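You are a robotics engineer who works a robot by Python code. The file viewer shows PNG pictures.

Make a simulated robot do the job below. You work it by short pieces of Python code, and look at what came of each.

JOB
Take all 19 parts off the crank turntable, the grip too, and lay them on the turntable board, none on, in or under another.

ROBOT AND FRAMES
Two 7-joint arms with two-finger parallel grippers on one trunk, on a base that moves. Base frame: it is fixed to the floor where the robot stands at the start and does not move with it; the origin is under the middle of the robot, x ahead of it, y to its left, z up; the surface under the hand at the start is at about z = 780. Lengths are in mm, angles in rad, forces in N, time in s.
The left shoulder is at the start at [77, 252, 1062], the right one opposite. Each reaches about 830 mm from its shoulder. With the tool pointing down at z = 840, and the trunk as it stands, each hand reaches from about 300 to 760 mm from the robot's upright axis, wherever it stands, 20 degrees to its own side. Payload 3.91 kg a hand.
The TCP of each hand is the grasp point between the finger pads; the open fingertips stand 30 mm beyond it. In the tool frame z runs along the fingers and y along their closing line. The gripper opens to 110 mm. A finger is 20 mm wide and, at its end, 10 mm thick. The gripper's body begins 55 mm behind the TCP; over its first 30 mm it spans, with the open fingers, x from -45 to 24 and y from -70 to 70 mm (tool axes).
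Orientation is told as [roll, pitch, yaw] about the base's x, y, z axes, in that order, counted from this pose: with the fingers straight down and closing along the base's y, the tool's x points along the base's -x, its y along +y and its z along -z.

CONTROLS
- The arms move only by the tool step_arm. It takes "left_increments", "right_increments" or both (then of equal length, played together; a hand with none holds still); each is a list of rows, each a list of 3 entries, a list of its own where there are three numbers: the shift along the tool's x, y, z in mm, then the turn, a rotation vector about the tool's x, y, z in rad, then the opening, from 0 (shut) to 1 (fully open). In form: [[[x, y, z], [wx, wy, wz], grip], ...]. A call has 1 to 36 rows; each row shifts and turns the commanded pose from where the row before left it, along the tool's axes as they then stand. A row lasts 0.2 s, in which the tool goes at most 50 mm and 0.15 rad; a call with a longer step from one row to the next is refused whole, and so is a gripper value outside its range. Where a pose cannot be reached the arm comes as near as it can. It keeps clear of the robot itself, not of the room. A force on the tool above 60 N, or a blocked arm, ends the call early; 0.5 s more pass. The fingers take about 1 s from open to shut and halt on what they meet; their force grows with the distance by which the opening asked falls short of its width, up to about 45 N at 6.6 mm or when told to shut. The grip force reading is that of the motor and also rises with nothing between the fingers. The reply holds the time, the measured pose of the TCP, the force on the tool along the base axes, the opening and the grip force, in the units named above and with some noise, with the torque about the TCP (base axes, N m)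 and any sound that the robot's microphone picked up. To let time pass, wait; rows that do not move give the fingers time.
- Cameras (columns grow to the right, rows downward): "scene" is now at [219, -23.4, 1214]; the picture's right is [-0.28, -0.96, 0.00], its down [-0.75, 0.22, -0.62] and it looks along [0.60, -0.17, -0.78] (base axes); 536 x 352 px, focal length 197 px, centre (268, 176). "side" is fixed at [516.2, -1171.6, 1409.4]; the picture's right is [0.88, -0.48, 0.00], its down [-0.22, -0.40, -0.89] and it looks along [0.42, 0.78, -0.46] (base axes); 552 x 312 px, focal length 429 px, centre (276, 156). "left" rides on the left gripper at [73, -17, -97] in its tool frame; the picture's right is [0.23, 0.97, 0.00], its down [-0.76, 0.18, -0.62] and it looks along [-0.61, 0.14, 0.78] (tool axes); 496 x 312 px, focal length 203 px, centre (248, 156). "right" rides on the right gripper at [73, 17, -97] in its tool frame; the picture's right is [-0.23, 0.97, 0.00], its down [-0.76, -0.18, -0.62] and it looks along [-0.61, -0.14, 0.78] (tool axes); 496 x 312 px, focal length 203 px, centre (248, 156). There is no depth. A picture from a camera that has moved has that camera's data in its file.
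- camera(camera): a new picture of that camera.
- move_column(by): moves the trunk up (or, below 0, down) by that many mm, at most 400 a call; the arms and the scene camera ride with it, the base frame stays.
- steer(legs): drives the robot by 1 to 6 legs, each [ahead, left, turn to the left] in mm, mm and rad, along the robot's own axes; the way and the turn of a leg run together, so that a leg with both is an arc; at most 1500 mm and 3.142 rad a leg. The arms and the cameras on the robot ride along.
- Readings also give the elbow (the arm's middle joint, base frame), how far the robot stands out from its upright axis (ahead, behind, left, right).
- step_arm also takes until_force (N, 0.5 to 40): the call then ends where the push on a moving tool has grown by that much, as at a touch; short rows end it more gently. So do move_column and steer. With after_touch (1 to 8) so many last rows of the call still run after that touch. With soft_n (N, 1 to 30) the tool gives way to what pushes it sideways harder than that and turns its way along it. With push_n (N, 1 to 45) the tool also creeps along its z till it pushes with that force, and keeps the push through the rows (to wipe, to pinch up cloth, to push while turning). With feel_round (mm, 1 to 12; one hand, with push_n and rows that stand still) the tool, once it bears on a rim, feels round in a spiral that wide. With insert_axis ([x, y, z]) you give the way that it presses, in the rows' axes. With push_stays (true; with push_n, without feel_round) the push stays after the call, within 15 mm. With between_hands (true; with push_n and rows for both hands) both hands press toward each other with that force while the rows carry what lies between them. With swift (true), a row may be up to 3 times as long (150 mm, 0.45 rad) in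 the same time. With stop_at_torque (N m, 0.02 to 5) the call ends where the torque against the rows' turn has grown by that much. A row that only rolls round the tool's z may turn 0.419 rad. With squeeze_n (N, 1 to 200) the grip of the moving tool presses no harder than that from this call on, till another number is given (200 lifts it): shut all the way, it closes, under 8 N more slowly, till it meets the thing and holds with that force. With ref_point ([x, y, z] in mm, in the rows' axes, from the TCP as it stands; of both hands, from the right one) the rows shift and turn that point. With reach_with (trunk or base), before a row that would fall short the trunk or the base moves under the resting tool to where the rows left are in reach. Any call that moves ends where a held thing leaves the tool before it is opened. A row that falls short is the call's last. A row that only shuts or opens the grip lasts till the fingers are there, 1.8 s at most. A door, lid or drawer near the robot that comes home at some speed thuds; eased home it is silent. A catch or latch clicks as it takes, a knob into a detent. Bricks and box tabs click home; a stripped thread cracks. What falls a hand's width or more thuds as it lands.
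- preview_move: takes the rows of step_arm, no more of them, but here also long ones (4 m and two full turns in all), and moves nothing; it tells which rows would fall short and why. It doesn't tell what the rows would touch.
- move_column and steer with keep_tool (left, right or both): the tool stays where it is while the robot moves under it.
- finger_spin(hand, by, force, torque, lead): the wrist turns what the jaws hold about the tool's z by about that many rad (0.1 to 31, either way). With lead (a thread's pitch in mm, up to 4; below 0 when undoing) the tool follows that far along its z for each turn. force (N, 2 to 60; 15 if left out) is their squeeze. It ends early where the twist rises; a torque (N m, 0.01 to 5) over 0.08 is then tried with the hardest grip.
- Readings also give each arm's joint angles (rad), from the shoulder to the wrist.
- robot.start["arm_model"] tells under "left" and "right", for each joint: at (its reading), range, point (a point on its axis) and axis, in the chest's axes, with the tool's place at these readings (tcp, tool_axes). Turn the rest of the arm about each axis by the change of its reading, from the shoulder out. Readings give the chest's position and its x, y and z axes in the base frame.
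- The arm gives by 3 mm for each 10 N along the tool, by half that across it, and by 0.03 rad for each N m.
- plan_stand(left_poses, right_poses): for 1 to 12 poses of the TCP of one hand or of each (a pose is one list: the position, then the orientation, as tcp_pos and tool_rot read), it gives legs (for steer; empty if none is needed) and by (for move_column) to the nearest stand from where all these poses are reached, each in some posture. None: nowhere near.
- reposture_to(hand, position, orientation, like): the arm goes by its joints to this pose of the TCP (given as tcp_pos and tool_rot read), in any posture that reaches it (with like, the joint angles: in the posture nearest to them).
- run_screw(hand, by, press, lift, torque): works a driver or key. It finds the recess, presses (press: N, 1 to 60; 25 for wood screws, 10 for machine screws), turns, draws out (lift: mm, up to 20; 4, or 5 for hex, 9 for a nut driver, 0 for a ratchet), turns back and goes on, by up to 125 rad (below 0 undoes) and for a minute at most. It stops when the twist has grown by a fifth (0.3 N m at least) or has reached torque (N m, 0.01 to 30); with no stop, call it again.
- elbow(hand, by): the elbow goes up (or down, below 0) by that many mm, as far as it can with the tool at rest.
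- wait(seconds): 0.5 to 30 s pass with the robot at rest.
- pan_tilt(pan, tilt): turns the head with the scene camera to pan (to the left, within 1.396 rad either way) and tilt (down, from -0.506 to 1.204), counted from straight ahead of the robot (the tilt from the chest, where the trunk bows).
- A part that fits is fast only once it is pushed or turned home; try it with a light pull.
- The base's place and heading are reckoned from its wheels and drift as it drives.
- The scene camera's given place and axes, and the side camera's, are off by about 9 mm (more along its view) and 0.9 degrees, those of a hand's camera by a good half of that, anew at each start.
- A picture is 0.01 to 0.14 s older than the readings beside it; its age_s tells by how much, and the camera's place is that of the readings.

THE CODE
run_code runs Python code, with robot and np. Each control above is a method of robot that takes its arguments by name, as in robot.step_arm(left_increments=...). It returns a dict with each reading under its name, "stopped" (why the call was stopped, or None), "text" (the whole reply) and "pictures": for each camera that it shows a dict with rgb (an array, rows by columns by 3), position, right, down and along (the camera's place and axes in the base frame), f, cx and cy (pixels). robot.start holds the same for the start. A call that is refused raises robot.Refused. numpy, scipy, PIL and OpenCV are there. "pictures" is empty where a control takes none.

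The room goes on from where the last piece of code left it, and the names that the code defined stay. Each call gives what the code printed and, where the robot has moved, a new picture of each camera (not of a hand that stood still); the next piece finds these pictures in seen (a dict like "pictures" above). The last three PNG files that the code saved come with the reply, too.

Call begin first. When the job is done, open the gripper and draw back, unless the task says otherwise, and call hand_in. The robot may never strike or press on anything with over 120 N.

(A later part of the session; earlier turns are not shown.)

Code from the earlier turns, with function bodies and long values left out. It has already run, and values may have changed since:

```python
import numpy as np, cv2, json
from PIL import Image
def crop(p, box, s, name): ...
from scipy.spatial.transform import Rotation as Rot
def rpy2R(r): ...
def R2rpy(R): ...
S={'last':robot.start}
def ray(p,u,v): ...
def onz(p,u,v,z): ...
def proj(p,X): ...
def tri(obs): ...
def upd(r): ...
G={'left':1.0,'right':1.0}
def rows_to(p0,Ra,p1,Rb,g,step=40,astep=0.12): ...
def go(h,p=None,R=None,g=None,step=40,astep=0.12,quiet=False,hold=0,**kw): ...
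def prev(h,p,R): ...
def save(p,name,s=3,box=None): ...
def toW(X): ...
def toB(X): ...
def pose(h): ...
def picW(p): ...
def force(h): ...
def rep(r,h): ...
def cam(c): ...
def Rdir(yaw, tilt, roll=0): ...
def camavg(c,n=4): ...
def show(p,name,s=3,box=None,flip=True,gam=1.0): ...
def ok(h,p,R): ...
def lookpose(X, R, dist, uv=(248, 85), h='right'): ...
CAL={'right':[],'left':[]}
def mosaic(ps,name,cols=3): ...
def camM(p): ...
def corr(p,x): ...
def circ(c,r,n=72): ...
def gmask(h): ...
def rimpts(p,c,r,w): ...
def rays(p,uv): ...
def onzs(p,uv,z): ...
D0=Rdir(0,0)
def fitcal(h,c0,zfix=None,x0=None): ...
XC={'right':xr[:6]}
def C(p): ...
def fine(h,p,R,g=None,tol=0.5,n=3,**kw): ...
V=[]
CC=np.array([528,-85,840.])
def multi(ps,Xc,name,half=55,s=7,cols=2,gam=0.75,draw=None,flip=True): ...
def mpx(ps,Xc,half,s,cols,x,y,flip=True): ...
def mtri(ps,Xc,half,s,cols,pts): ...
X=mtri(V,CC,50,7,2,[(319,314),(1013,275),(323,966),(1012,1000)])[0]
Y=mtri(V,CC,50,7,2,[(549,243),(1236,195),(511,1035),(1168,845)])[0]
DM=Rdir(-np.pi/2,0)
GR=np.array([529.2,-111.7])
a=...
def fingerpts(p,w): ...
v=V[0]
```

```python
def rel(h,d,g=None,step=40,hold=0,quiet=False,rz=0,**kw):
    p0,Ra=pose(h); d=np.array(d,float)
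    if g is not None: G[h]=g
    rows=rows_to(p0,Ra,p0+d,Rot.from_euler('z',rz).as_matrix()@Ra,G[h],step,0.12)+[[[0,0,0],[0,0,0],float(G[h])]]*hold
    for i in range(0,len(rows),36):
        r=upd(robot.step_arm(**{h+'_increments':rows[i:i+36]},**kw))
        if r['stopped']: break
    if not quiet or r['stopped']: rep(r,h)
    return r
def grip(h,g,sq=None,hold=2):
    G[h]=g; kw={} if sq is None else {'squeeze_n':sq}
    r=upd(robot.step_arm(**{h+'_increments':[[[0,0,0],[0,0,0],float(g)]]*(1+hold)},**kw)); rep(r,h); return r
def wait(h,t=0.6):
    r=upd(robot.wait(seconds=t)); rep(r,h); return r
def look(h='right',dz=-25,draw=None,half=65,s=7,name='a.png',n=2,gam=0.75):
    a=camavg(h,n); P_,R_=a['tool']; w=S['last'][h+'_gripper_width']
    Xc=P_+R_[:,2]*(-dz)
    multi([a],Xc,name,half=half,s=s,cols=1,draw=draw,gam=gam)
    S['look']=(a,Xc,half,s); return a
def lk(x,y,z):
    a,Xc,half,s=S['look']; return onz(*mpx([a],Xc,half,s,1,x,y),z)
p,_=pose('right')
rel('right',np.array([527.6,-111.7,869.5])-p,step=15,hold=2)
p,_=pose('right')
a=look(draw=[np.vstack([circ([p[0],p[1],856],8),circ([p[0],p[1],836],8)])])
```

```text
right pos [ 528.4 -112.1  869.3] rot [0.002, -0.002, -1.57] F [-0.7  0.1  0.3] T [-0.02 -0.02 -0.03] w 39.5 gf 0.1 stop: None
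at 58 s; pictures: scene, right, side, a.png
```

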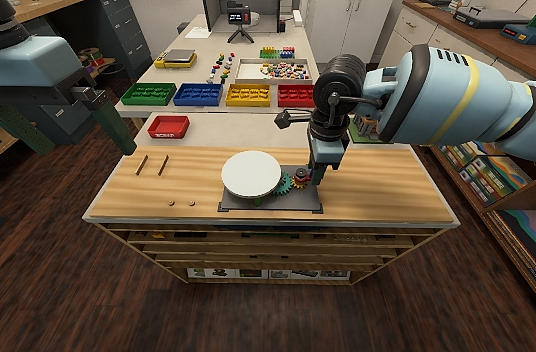

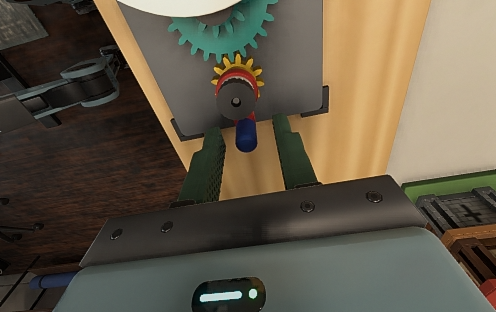

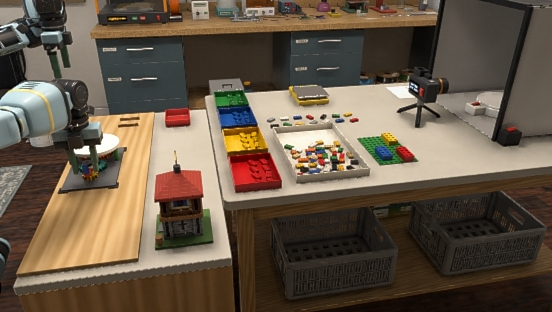

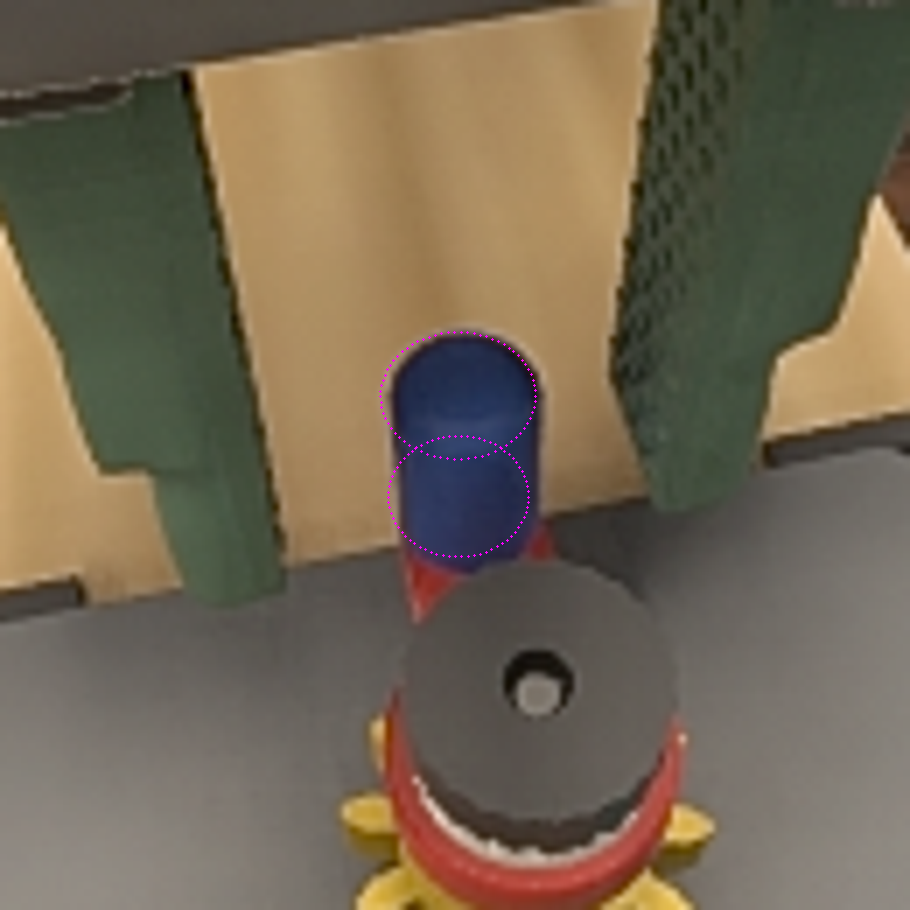

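```python
rel('right',[-0.7,0.5,0],hold=1)
grip('right',0,20)
wait('right')
r=rel('right',[0,0,6],step=1,until_force=5)
wait('right')
a=look()
```

```text
right pos [ 526.1 -111.2  869.4] rot [0.002, 0.0, -1.57] F [-0.6  1.   0. ] T [ 0.   -0.01  0.02] w 39.5 gf 0.2 stop: None 
right pos [ 526.2 -111.3  869.4] rot [0.002, 0.0, -1.57] F [-0.7  0.4  0.2] T [-0.01 -0.03  0.01] w 15.5 gf 17.1 stop: None 
right pos [ 526.2 -111.3  869.4] rot [0.002, 0.0, -1.57] F [ 0.1 -0.5 -0.2] T [ 0.02 -0.01 -0.02] w 15.5 gf 16.8 stop: None 
right pos [ 526.5 -110.2  874.7] rot [0.002, -0.006, -1.568] F [ 0.1  1.1 -3.9] T [-0.08  0.03 -0.02] w 15.5 gf 17.5 stop: None 
right pos [ 526.6 -110.1  874.9] rot [0.003, -0.006, -1.568] F [-0.4  1.6 -3.3] T [-0.06  0.02  0.01] w 15.5 gf 17.3 stop: None
at 64 s; pictures: scene, right, side, a.png
```

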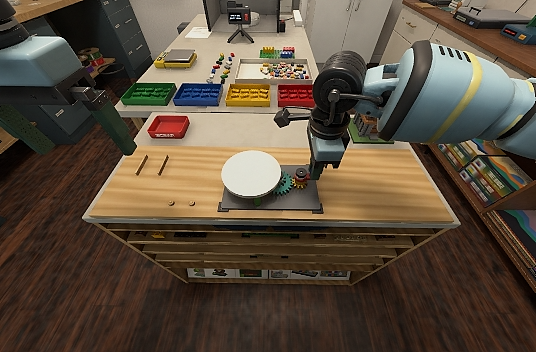

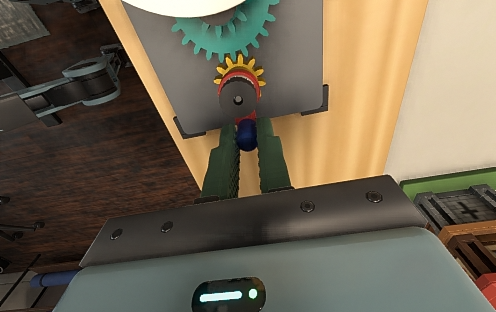

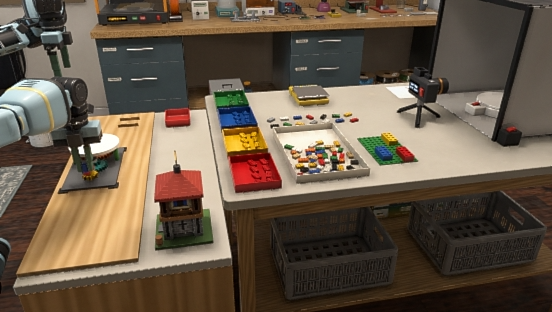

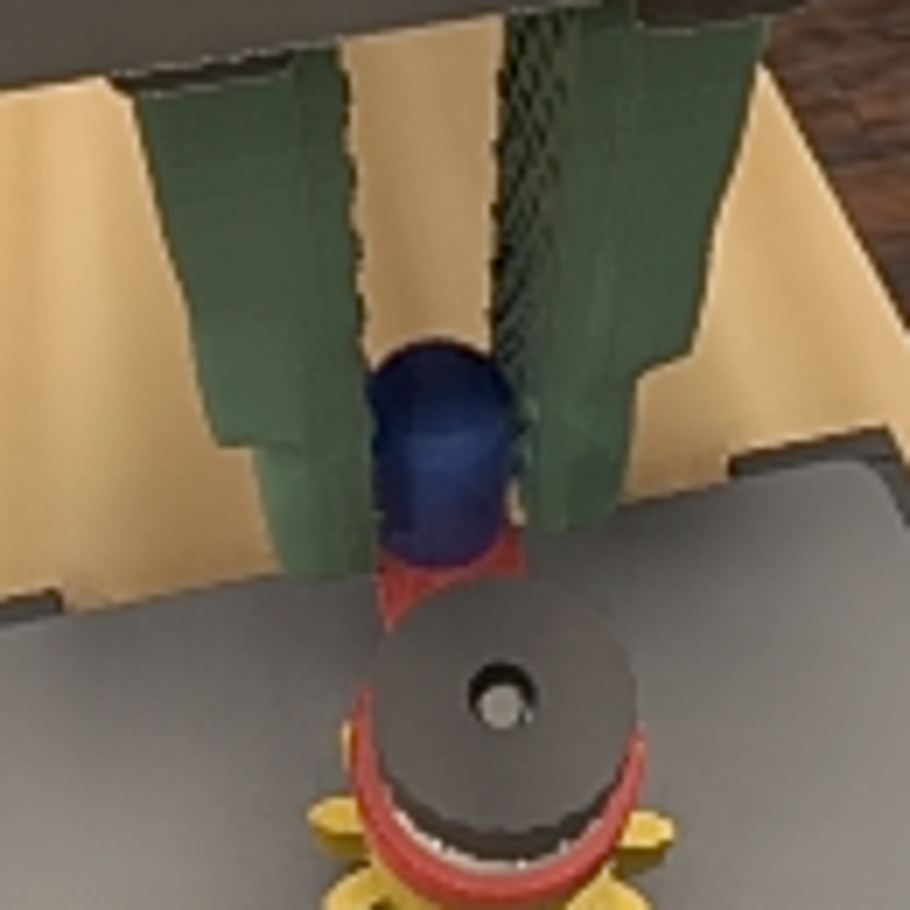

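```python
rel('right',[0,0,-5.5],step=1.5,hold=1)
wait('right')
grip('right',0.33)
T=CAL['right']
PL=np.array([529,-10,798.])
def rectify(p,z,u0,u1,v0,v1,s=3):
    q=C(p) if p['cam'] in XC else p
    us=u1-(np.arange(int((u1-u0)*s))+.5)/s; vs=v1-(np.arange(int((v1-v0)*s))+.5)/s
    U,Vv=np.meshgrid(us,vs,indexing='ij')
    X=np.stack([U,Vv,np.full_like(U,z)],-1); uv=proj(q,X).astype(np.float32)-0.5
    return cv2.remap(p['rgb'],uv[...,0],uv[...,1],cv2.INTER_CUBIC)
def grid(im,u0,u1,v0,v1,s,st=20):
    im=im.copy()
    for u in range(int(np.ceil(u0/st)*st),int(u1)+1,st):
        y=int((u1-u)*s); cv2.putText(im,str(u),(2,y+4),0,0.4,(255,0,0),1)
        for v in range(int(np.ceil(v0/st)*st),int(v1)+1,st):
            x=int((v1-v)*s); cv2.drawMarker(im,(x,y),(0,0,255),cv2.MARKER_CROSS,5,1)
    for v in range(int(np.ceil(v0/st)*st),int(v1)+1,st*2 if st*s<40 else st):
        x=int((v1-v)*s); cv2.putText(im,str(v),(x-14,12),0,0.4,(255,0,0),1)
    return im
B=(420,700,-460,460)
ims=[grid(rectify(T[i],z,*B,1.7),*B,1.7) for i,z in ((0,792),(8,792))]
Image.fromarray(np.vstack(ims)).save('a.png')
B=(440,620,-170,150)
ims=[grid(rectify(T[i],798,*B,3.5),*B,3.5) for i in (4,0)]
Image.fromarray(np.vstack(ims)).save('b.png')
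```

```text
right pos [ 526.9 -110.9  871. ] rot [0.003, -0.002, -1.57] F [ 0.2 -0.3  0.9] T [ 0.04 -0.02 -0.03] w 15.5 gf 16.9 stop: None 
right pos [ 526.8 -110.8  871. ] rot [0.003, -0.002, -1.57] F [ 0.8 -0.6  1.6] T [ 0.06 -0.07 -0.02] w 15.5 gf 17.2 stop: None 
right pos [ 528.2 -111.3  871. ] rot [0.003, -0.002, -1.57] F [ 0.1 -0.3 -0.1] T [-0.05  0.03 -0.01] w 36.4 gf 0.0 stop: None
at 66 s; pictures: scene, right, side, a.png, b.png
```

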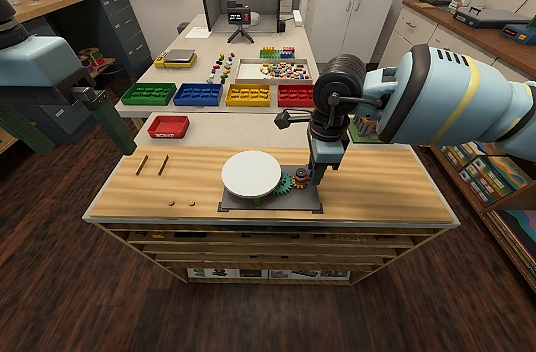

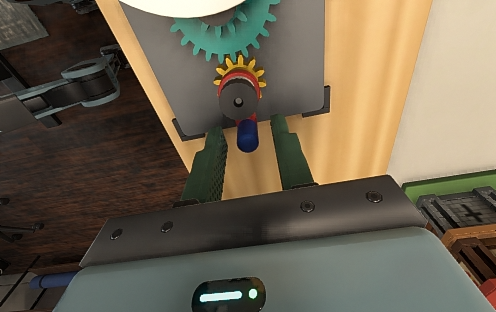

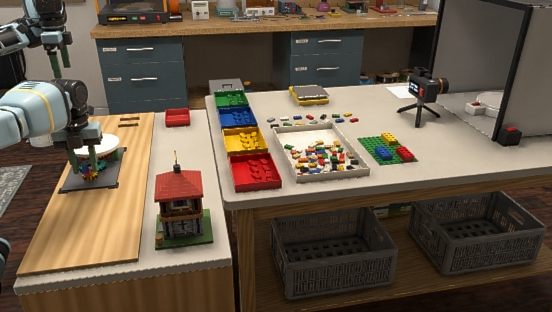

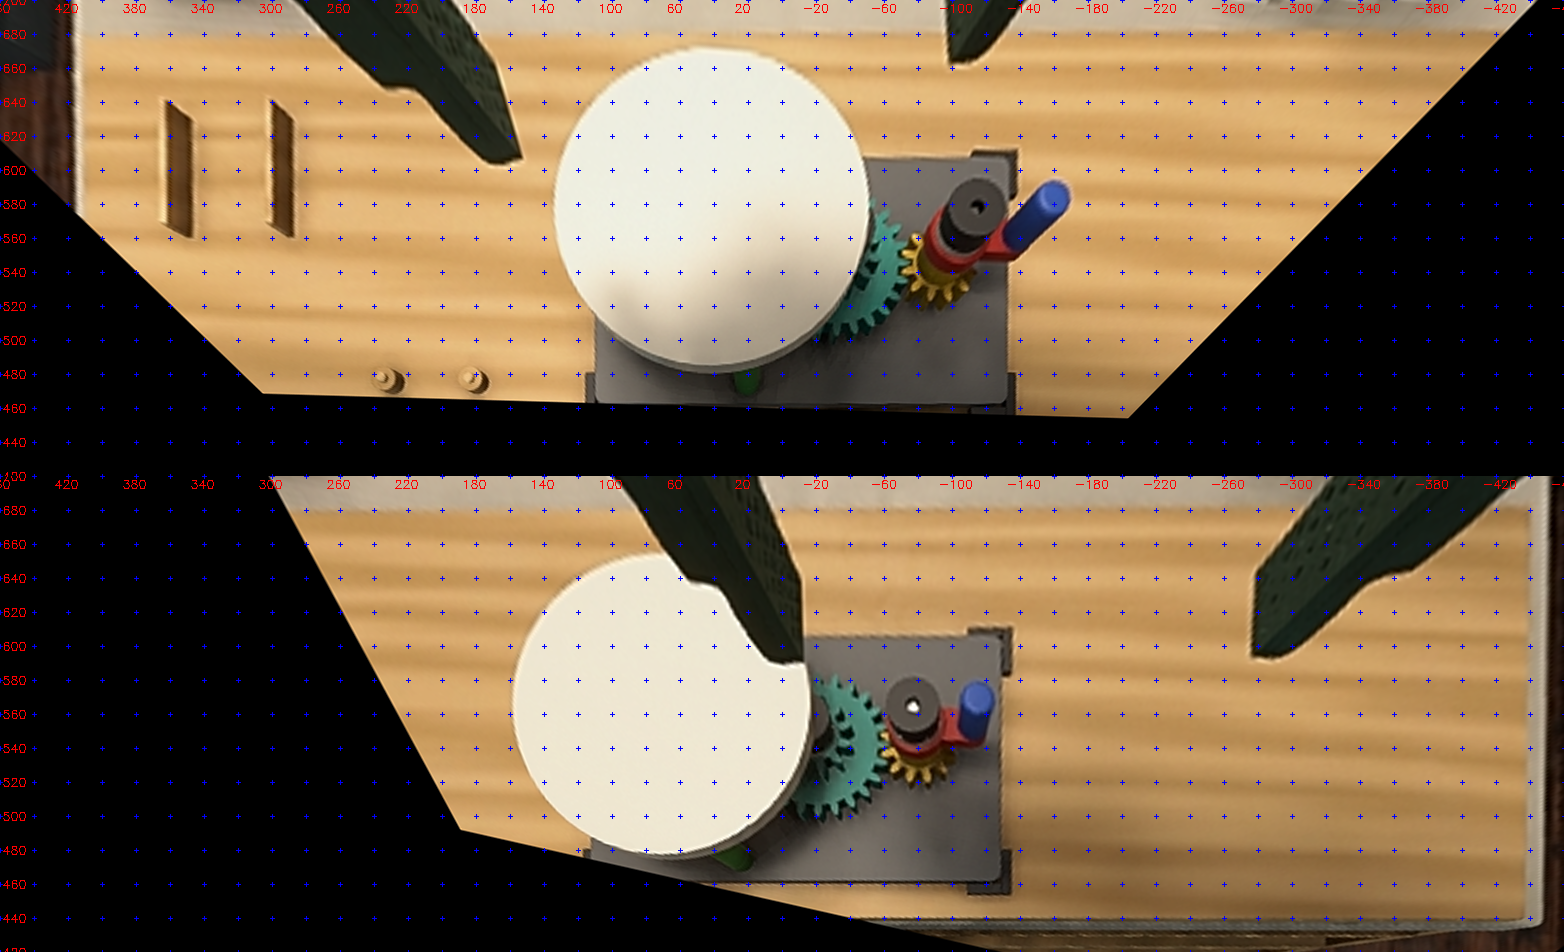

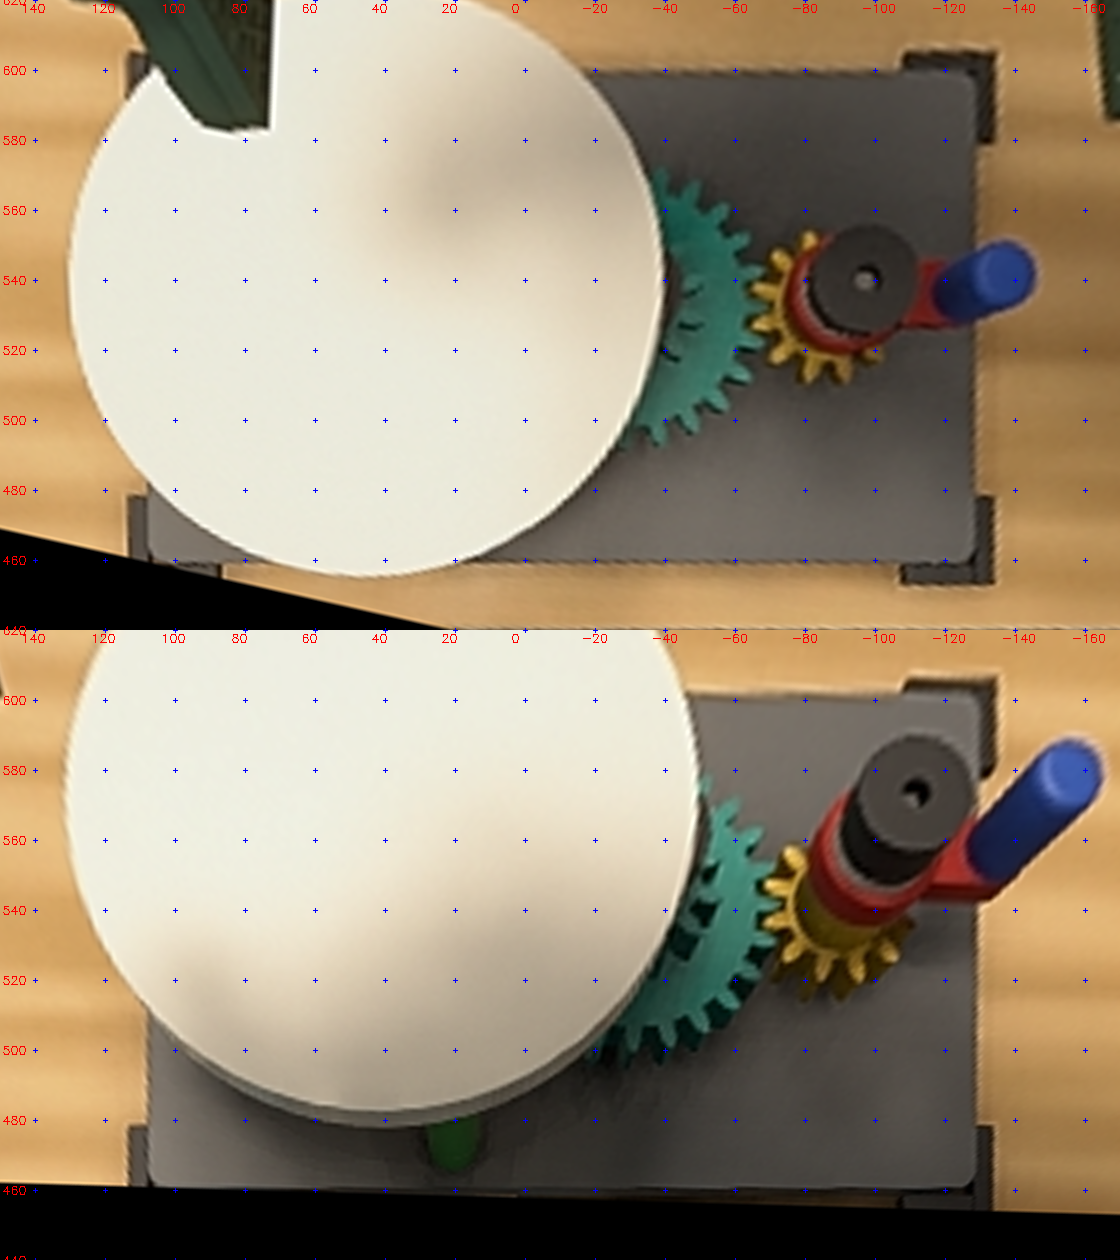

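```python
rel('right',[0,0,60],step=20,quiet=True)
go('right',[500,-260,960],DM,quiet=True)
PC=np.array([529,36,854.])
go('left',[480,150,980],D0)
for yaw,tilt,dist,uv in [(-0.2,0.3,230,(250,80)),(-0.9,0.35,220,(250,85)),(-0.9,0.0,220,(240,85)),(-0.3,0.0,190,(245,85)),(0.0,-0.15,260,(200,70)),(0.6,0.0,220,(255,85)),(1.2,0.0,220,(250,80)),(0.4,0.3,220,(240,80)),(-0.2,0.55,220,(240,100)),(0,0.1,300,(120,70))]:
    R=Rdir(yaw,tilt); p=lookpose(PC,R,dist,uv,'left')
    if p[2]<905: print('low',p); continue
    if ok('left',p,R):
        go('left',p,R,hold=2,quiet=True); CAL['left'].append(camavg('left',2))
xl=fitcal('left',[529,36,854,69.5],854)
XC['left']=xl[:6]
print(S['last']['left_joint angles'])
v=CAL['left'][0]
multi([v],v['tool'][0]+[0,0,-20],'b.png',half=120,s=5,cols=1,draw=[fingerpts(v,110.1),circ(PC,69.5)])
```

```text
left pos [479.2 152.1 980.4] rot [0.001, -0.001, -0.002] F [-0.5 -1.6 -0.4] T [ 0.02 -0.04 -0.01] w 110.1 gf 0.1 stop: None 
2 [ 3.73 -1.71  8.3 ] [0.0027, -0.018, 0.0078, 0.0] [528.03  36.68 854.01  69.61] 0.3896093811839165
79 [0.56 0.58 0.02] 0.09
81 [-0.74 -0.08 -0.27] 0.15
71 [-0.3   0.91 -0.12] 0.13
61 [ 0.95 -0.54 -0.12] 0.08
65 [0.26 0.01 0.19] 0.1
78 [-0.87  0.11 -0.29] 0.06
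74 [ 0.2  -0.3   0.02] 0.1
76 [-0.27 -0.29 -0.04] 0.09
87 [ 0.91 -0.92  0.58] 0.1
56 [-0.08  0.18  0.19] 0.06
[2.536, 0.764, -1.658, 1.944, 1.812, -1.604, 1.189]
at 86 s; pictures: scene, right, left, side, b.png
```

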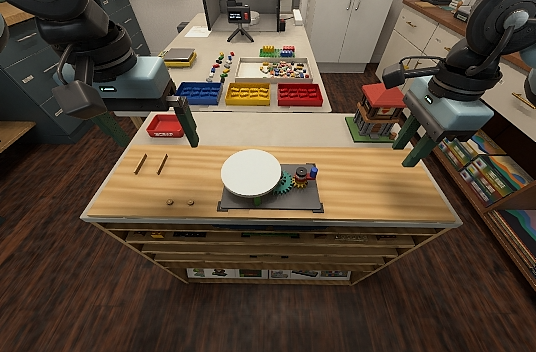

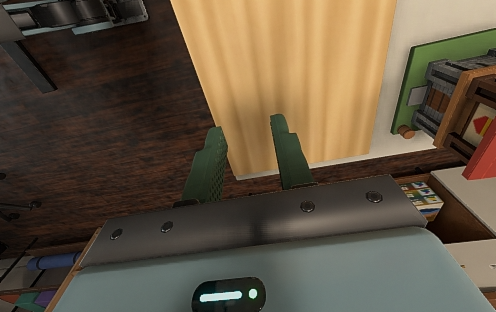

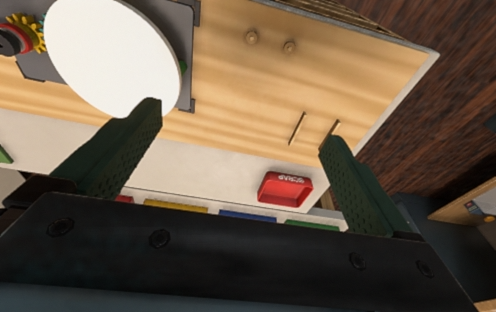

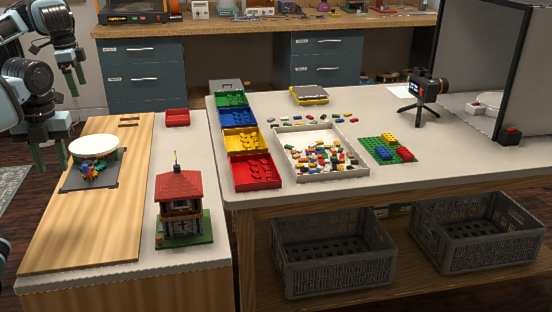

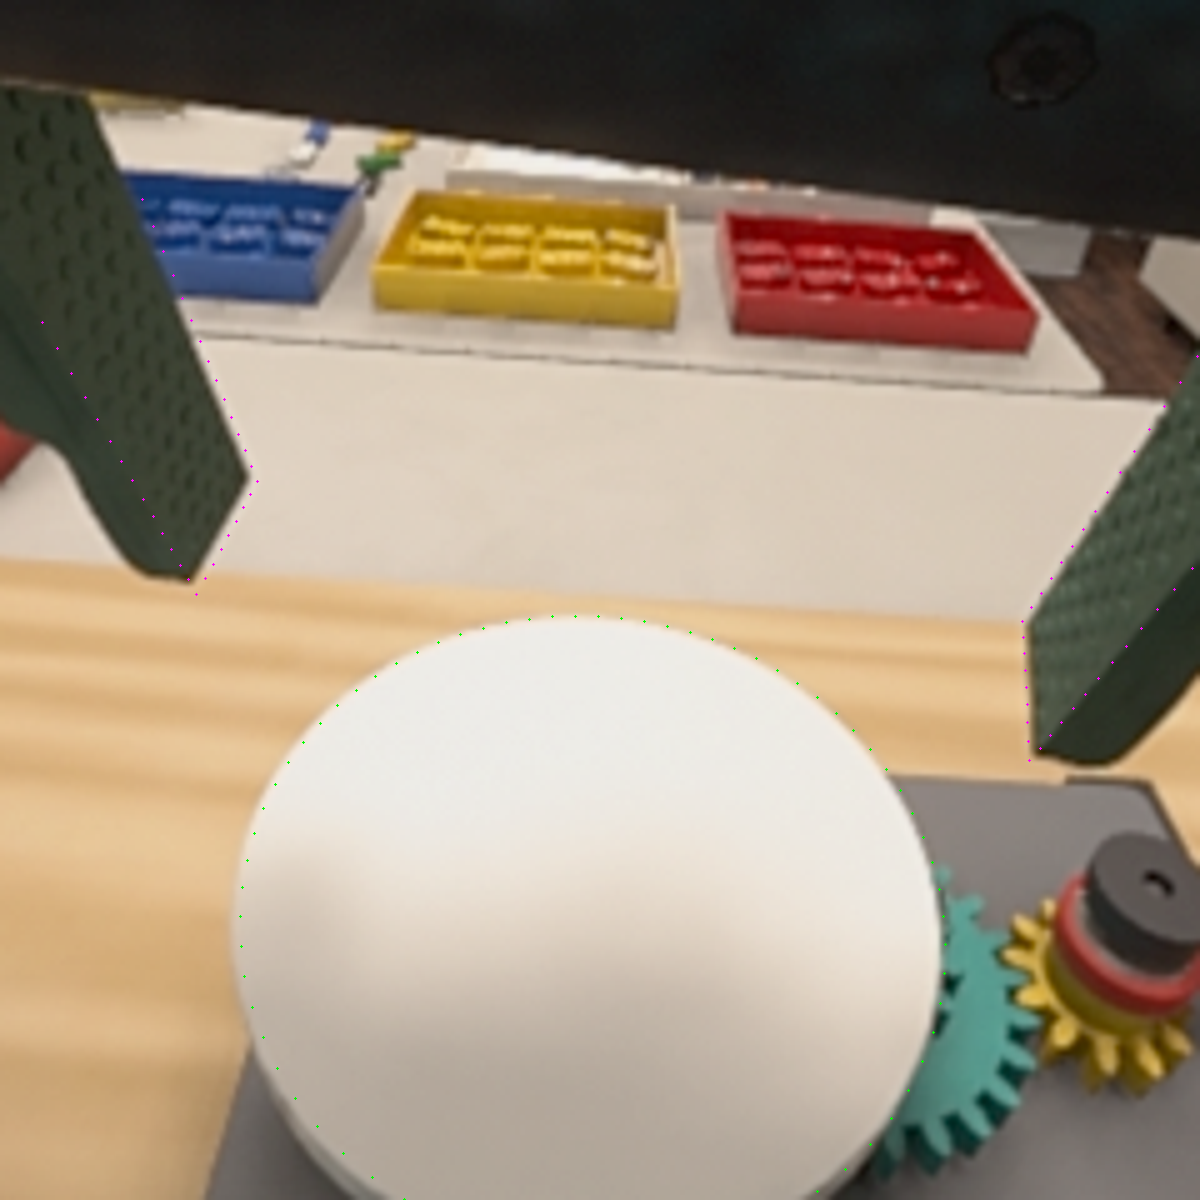

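```python
ZP=800.0
def holdpose(uv,yaw,tilt,dz=0):
    R=Rdir(yaw,tilt)
    tip=np.array([uv[0],uv[1],ZP+dz])-10*R[:,0]*(1 if tilt>0.05 else 0)
    return tip-30*R[:,2],R
for yaw,tilt in [(-0.3,0.8),(-0.3,1.0),(-0.5,0.9),(-0.5,1.0),(-0.7,1.0),(-0.7,0.9)]:
    p,R=holdpose((496,-103),yaw,tilt,25)
    print(yaw,tilt,p,ok('left',p,R))
```

```text
-0.3 0.8 [482.1  -98.7  853.07] True
-0.3 1.0 [477.05 -97.14 849.62] True
-0.5 0.9 [480.83 -94.71 851.48] True
-0.5 1.0 [478.59 -93.49 849.62] True
-0.7 1.0 [480.82 -90.22 849.62] True
-0.7 0.9 [482.78 -91.87 851.48] True
at 86 s; pictures: scene, side
```

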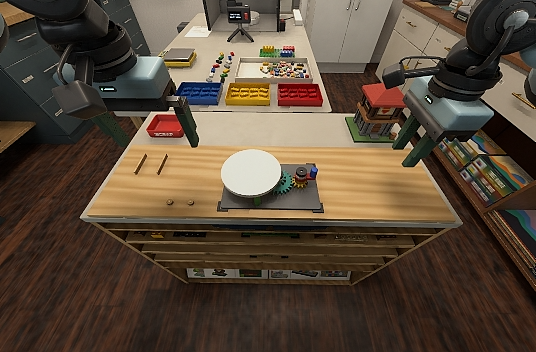

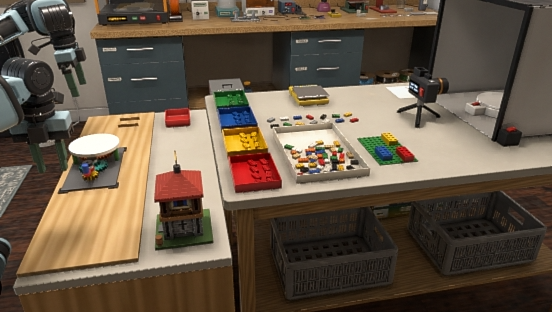

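```python
p,R=holdpose((495,-104),-0.35,0.95,0)
go('left',[440,20,950],Rdir(-0.35,0.6),g=0)
go('left',p+[-15,0,70],R)
go('left',p+[0,0,14],R,step=20,hold=2)
a=camavg('left',2)
q,Rq=pose('left')
show(a,'a.png',5,(120,40,380,200),gam=0.7)
print(p)
```

```text
left pos [441.   19.1 950.5] rot [-0.003, -0.603, -0.34] F [-0.9  0.8  0.4] T [-0.01 -0.02 -0.01] w 0.0 gf 30.8 stop: None 
left pos [460.8 -97.  894.7] rot [0.006, -0.951, -0.356] F [-0.4  0.6  0.2] T [0.   0.   0.02] w 0.0 gf 31.9 stop: None 
left pos [477.3 -96.7 838.4] rot [0.004, -0.95, -0.358] F [-0.6 -0.7  0.7] T [-0.03 -0.02  0.03] w 0.0 gf 31.6 stop: None 
[477.54 -97.63 825.58]
at 90 s; pictures: scene, left, side, a.png
```

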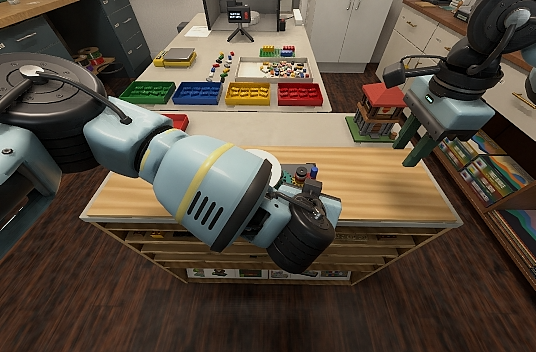

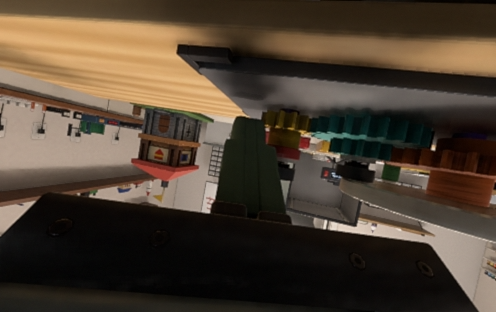

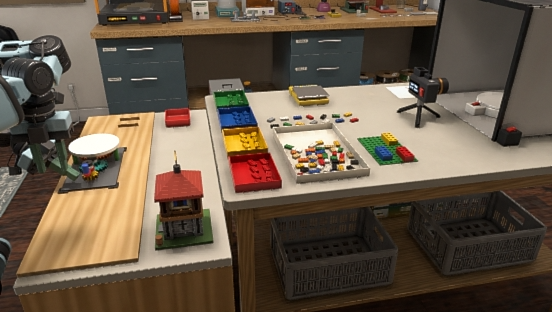

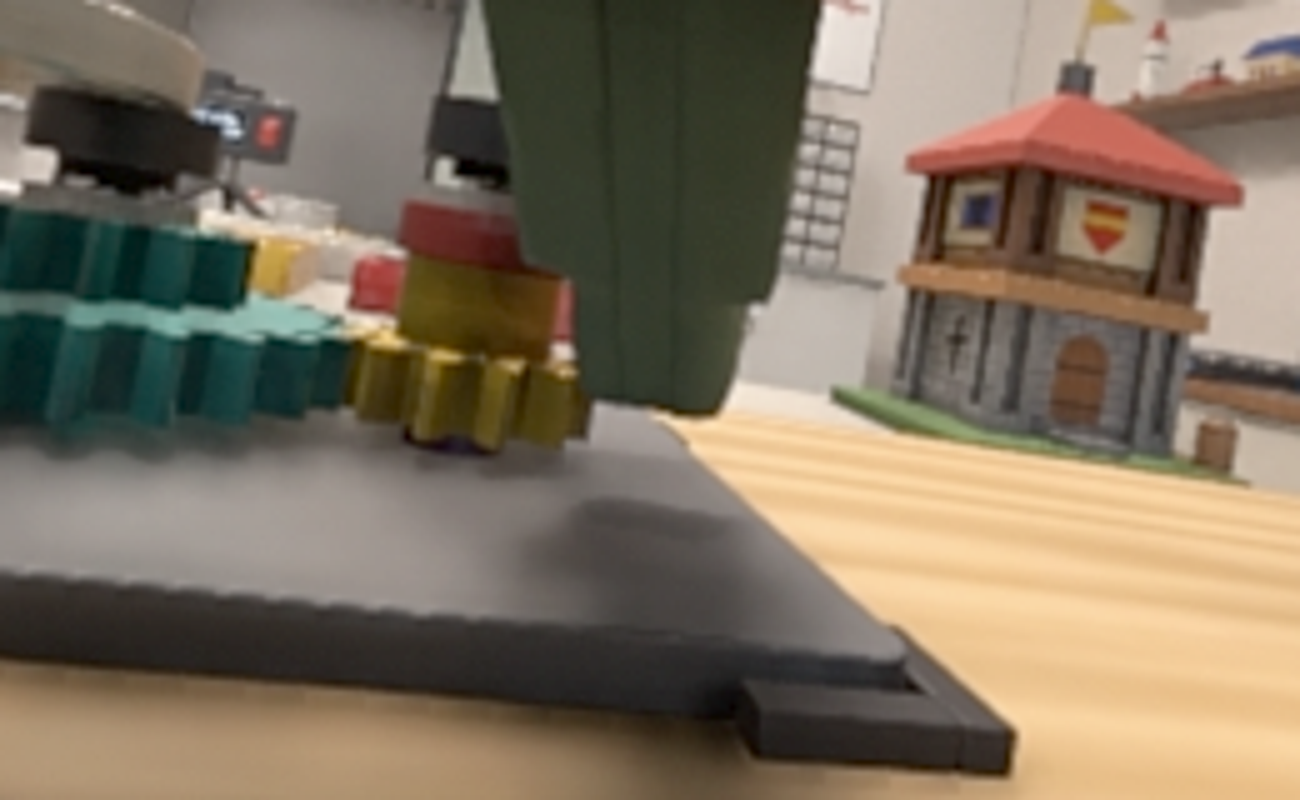

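```python
def press(h,F=14,maxd=25):
    r=rel(h,[0,0,-maxd],step=2,until_force=3)
    assert r['stopped']
    for i in range(8):
        upd(robot.wait(seconds=0.5)); f=force(h)[2]
        if f>F-2: break
        rel(h,[0,0,-min(2.0,max(0.6,(F-f)*0.18))],quiet=True,hold=1)
    wait(h,0.5)
press('left',14)
print(ok('right',[528,-111.5,925],DM))
go('right',[528,-111.5,925],DM,hold=1)
p,_=pose('right')
rel('right',np.array([527.6,-111.4,885])-p,step=15,hold=2)
p,_=pose('right')
a=look(draw=[np.vstack([circ([p[0],p[1],856],8),circ([p[0],p[1],836],8)])])
rep({'text':''},'left')
```

```text
left pos [478.3 -98.  825.5] rot [0.004, -0.95, -0.358] F [-0.8 -0.1 -0.3] T [-0.02  0.   -0.02] w 0.0 gf 31.5 stop: stopped in row 10 (left hand): the force on the tool changed by as much as was asked; the commanded pose now lies on the row's line, as far along as the tool got 
left pos [477.7 -98.1 826. ] rot [-0.001, -0.961, -0.351] F [ 0.5 -0.4 12.2] T [-0.1  -0.23  0.  ] w 0.0 gf 32.1 stop: None 
True
right pos [ 530.  -111.5  923.9] rot [-0.001, -0.003, -1.57] F [-0.1 -0.8 -0.7] T [ 0.01 -0.02 -0.02] w 36.4 gf 0.1 stop: None 
right pos [ 527.1 -110.8  887. ] rot [-0.001, -0.001, -1.57] F [ 0.5 -0.3 -1.1] T [-0.02  0.    0.02] w 36.4 gf 0.1 stop: None 
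left pos [476.9 -97.6 825.3] rot [-0.001, -0.961, -0.351] F [ 0.  -0.1 11.9] T [-0.08 -0.2   0.  ] w 0.0 gf 32.1 stop: None
at 100 s; pictures: scene, right, left, side, a.png
```

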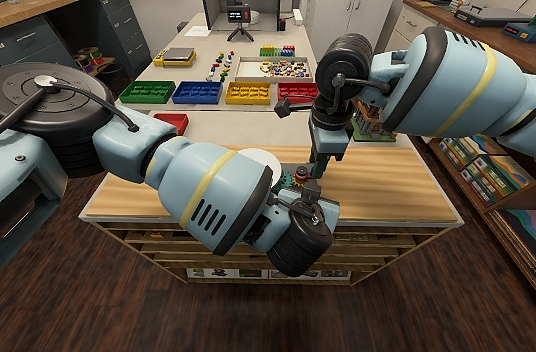

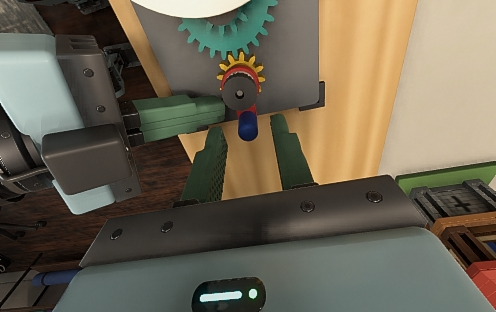

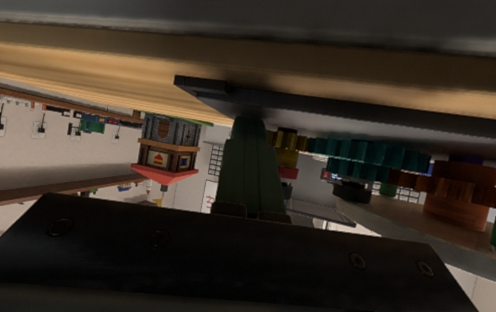

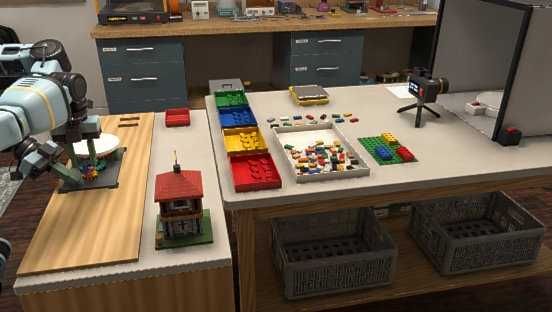

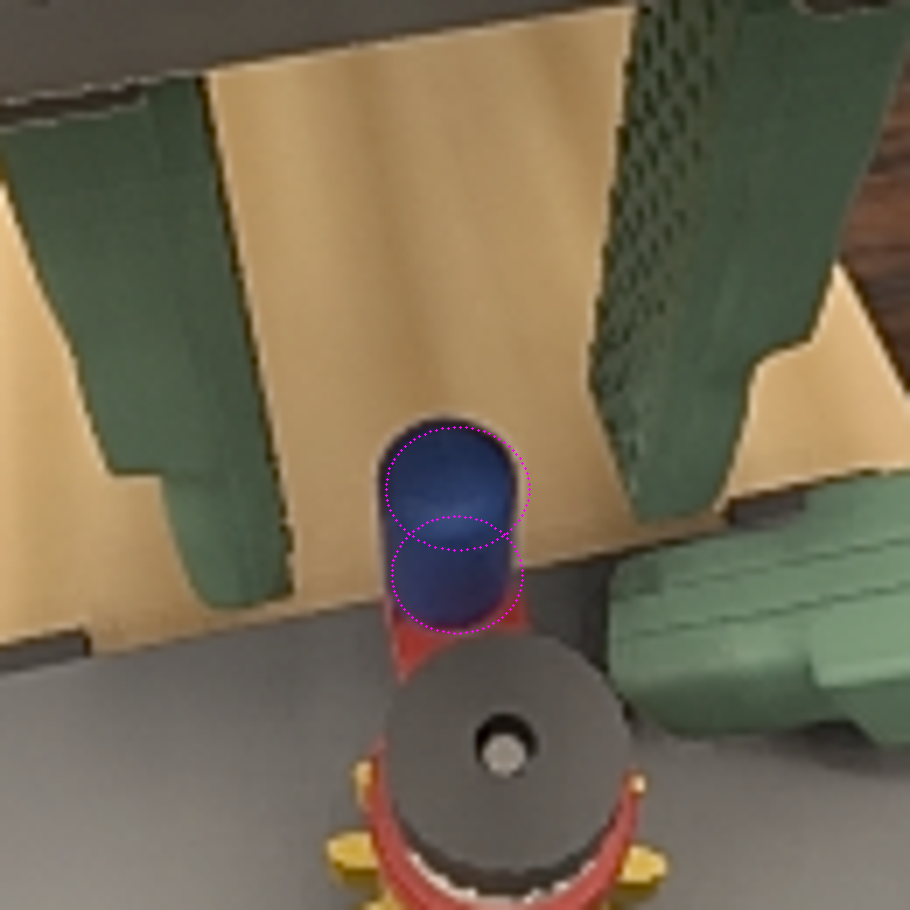

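```python
rel('right',[0.8,-0.7,-17.5],step=8,hold=1)
grip('right',0,35)
wait('right')
r=rel('right',[0,0,8],step=0.7,until_force=10)
wait('right'); rep({'text':''},'left')
a=look()
```

```text
right pos [ 527.3 -111.3  867.2] rot [-0.001, -0.003, -1.57] F [ 0.4 -0.2  0.2] T [0.01 0.   0.  ] w 36.4 gf 0.0 stop: None 
right pos [ 527.4 -111.2  867.1] rot [0.003, 0.002, -1.571] F [0.1 1.6 2. ] T [ 0.09  0.01 -0.01] w 15.0 gf 31.8 stop: None 
right pos [ 527.7 -111.2  867.1] rot [0.001, 0.0, -1.571] F [-0.9  0.   2.1] T [ 0.03 -0.   -0.02] w 15.0 gf 32.4 stop: None 
right pos [ 528.4 -111.7  875.7] rot [0.001, 0.004, -1.571] F [ 0.4 -1.  -0.9] T [-0.02 -0.01 -0.01] w 15.0 gf 32.5 stop: None ['heard: pop']
right pos [ 528.5 -111.6  875.7] rot [0.001, 0.004, -1.571] F [ 0.8  0.1 -0.1] T [ 0.01  0.   -0.03] w 15.0 gf 32.4 stop: None 
left pos [477.  -97.6 825.3] rot [-0.001, -0.961, -0.351] F [-0.1 -0.1 11.7] T [-0.07 -0.22 -0.01] w 0.0 gf 32.1 stop: None
at 108 s; pictures: scene, right, side, a.png
```

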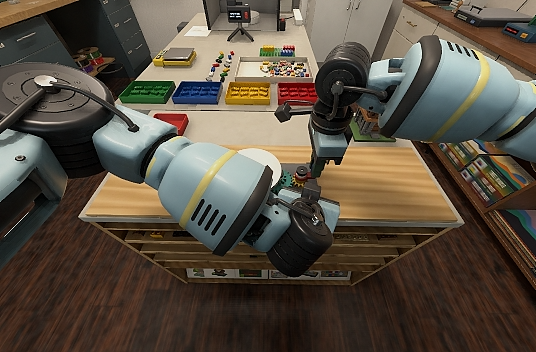

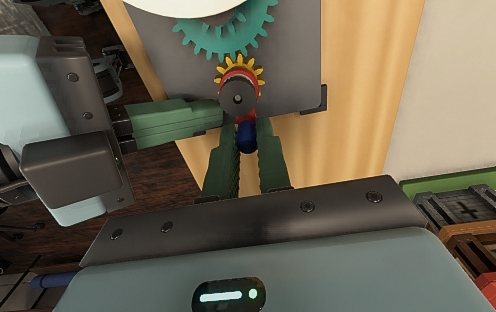

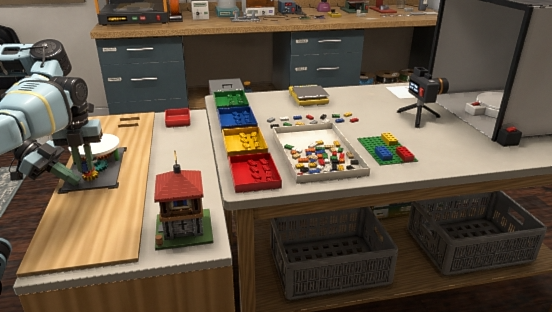

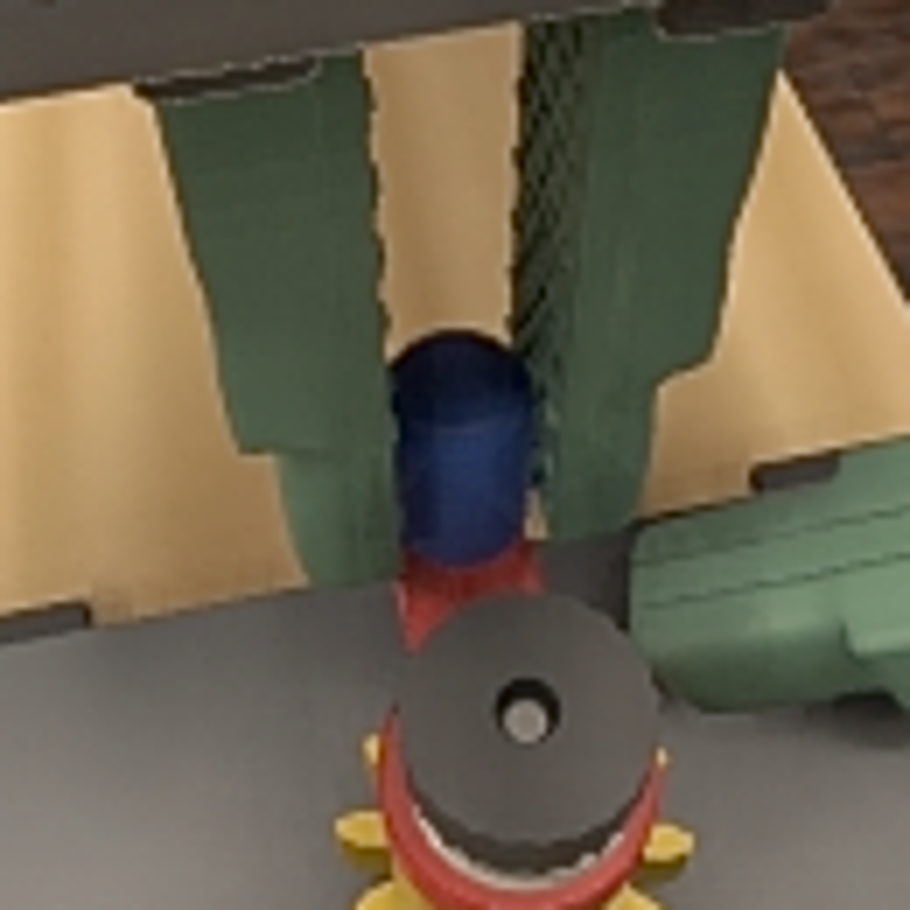

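```python
r=rel('right',[0,0,25],step=3,until_force=6)
if not r['stopped']:
    a=look(name='a.png')
    rel('right',[0,-70,0],step=20)
    rel('right',[0,0,-35],step=20,hold=1)
    b=camavg('left',3); c=camavg('right',2)
    p,_=pose('right')
    multi([b],p+[0,0,-30],'b.png',half=50,s=8,cols=1,draw=[np.array([p+[0,0,-30],p+[0,0,-40],p+[0,0,-50]])],gam=0.6)
```

```text
right pos [ 526.5 -110.7  902. ] rot [0.003, 0.004, -1.571] F [-0.5 -0.3  0.4] T [ 0.01  0.01 -0.03] w 15.0 gf 32.4 stop: None 
right pos [ 528.6 -182.2  901.8] rot [0.001, 0.004, -1.571] F [-0.1 -0.4  0.1] T [-0.01 -0.   -0.03] w 15.0 gf 32.4 stop: None 
right pos [ 528.1 -180.3  865.5] rot [0.001, 0.004, -1.571] F [0.1 0.  0. ] T [ 0.01 -0.02  0.01] w 15.0 gf 32.1 stop: None
at 112 s; pictures: scene, right, side, a.png, b.png
```

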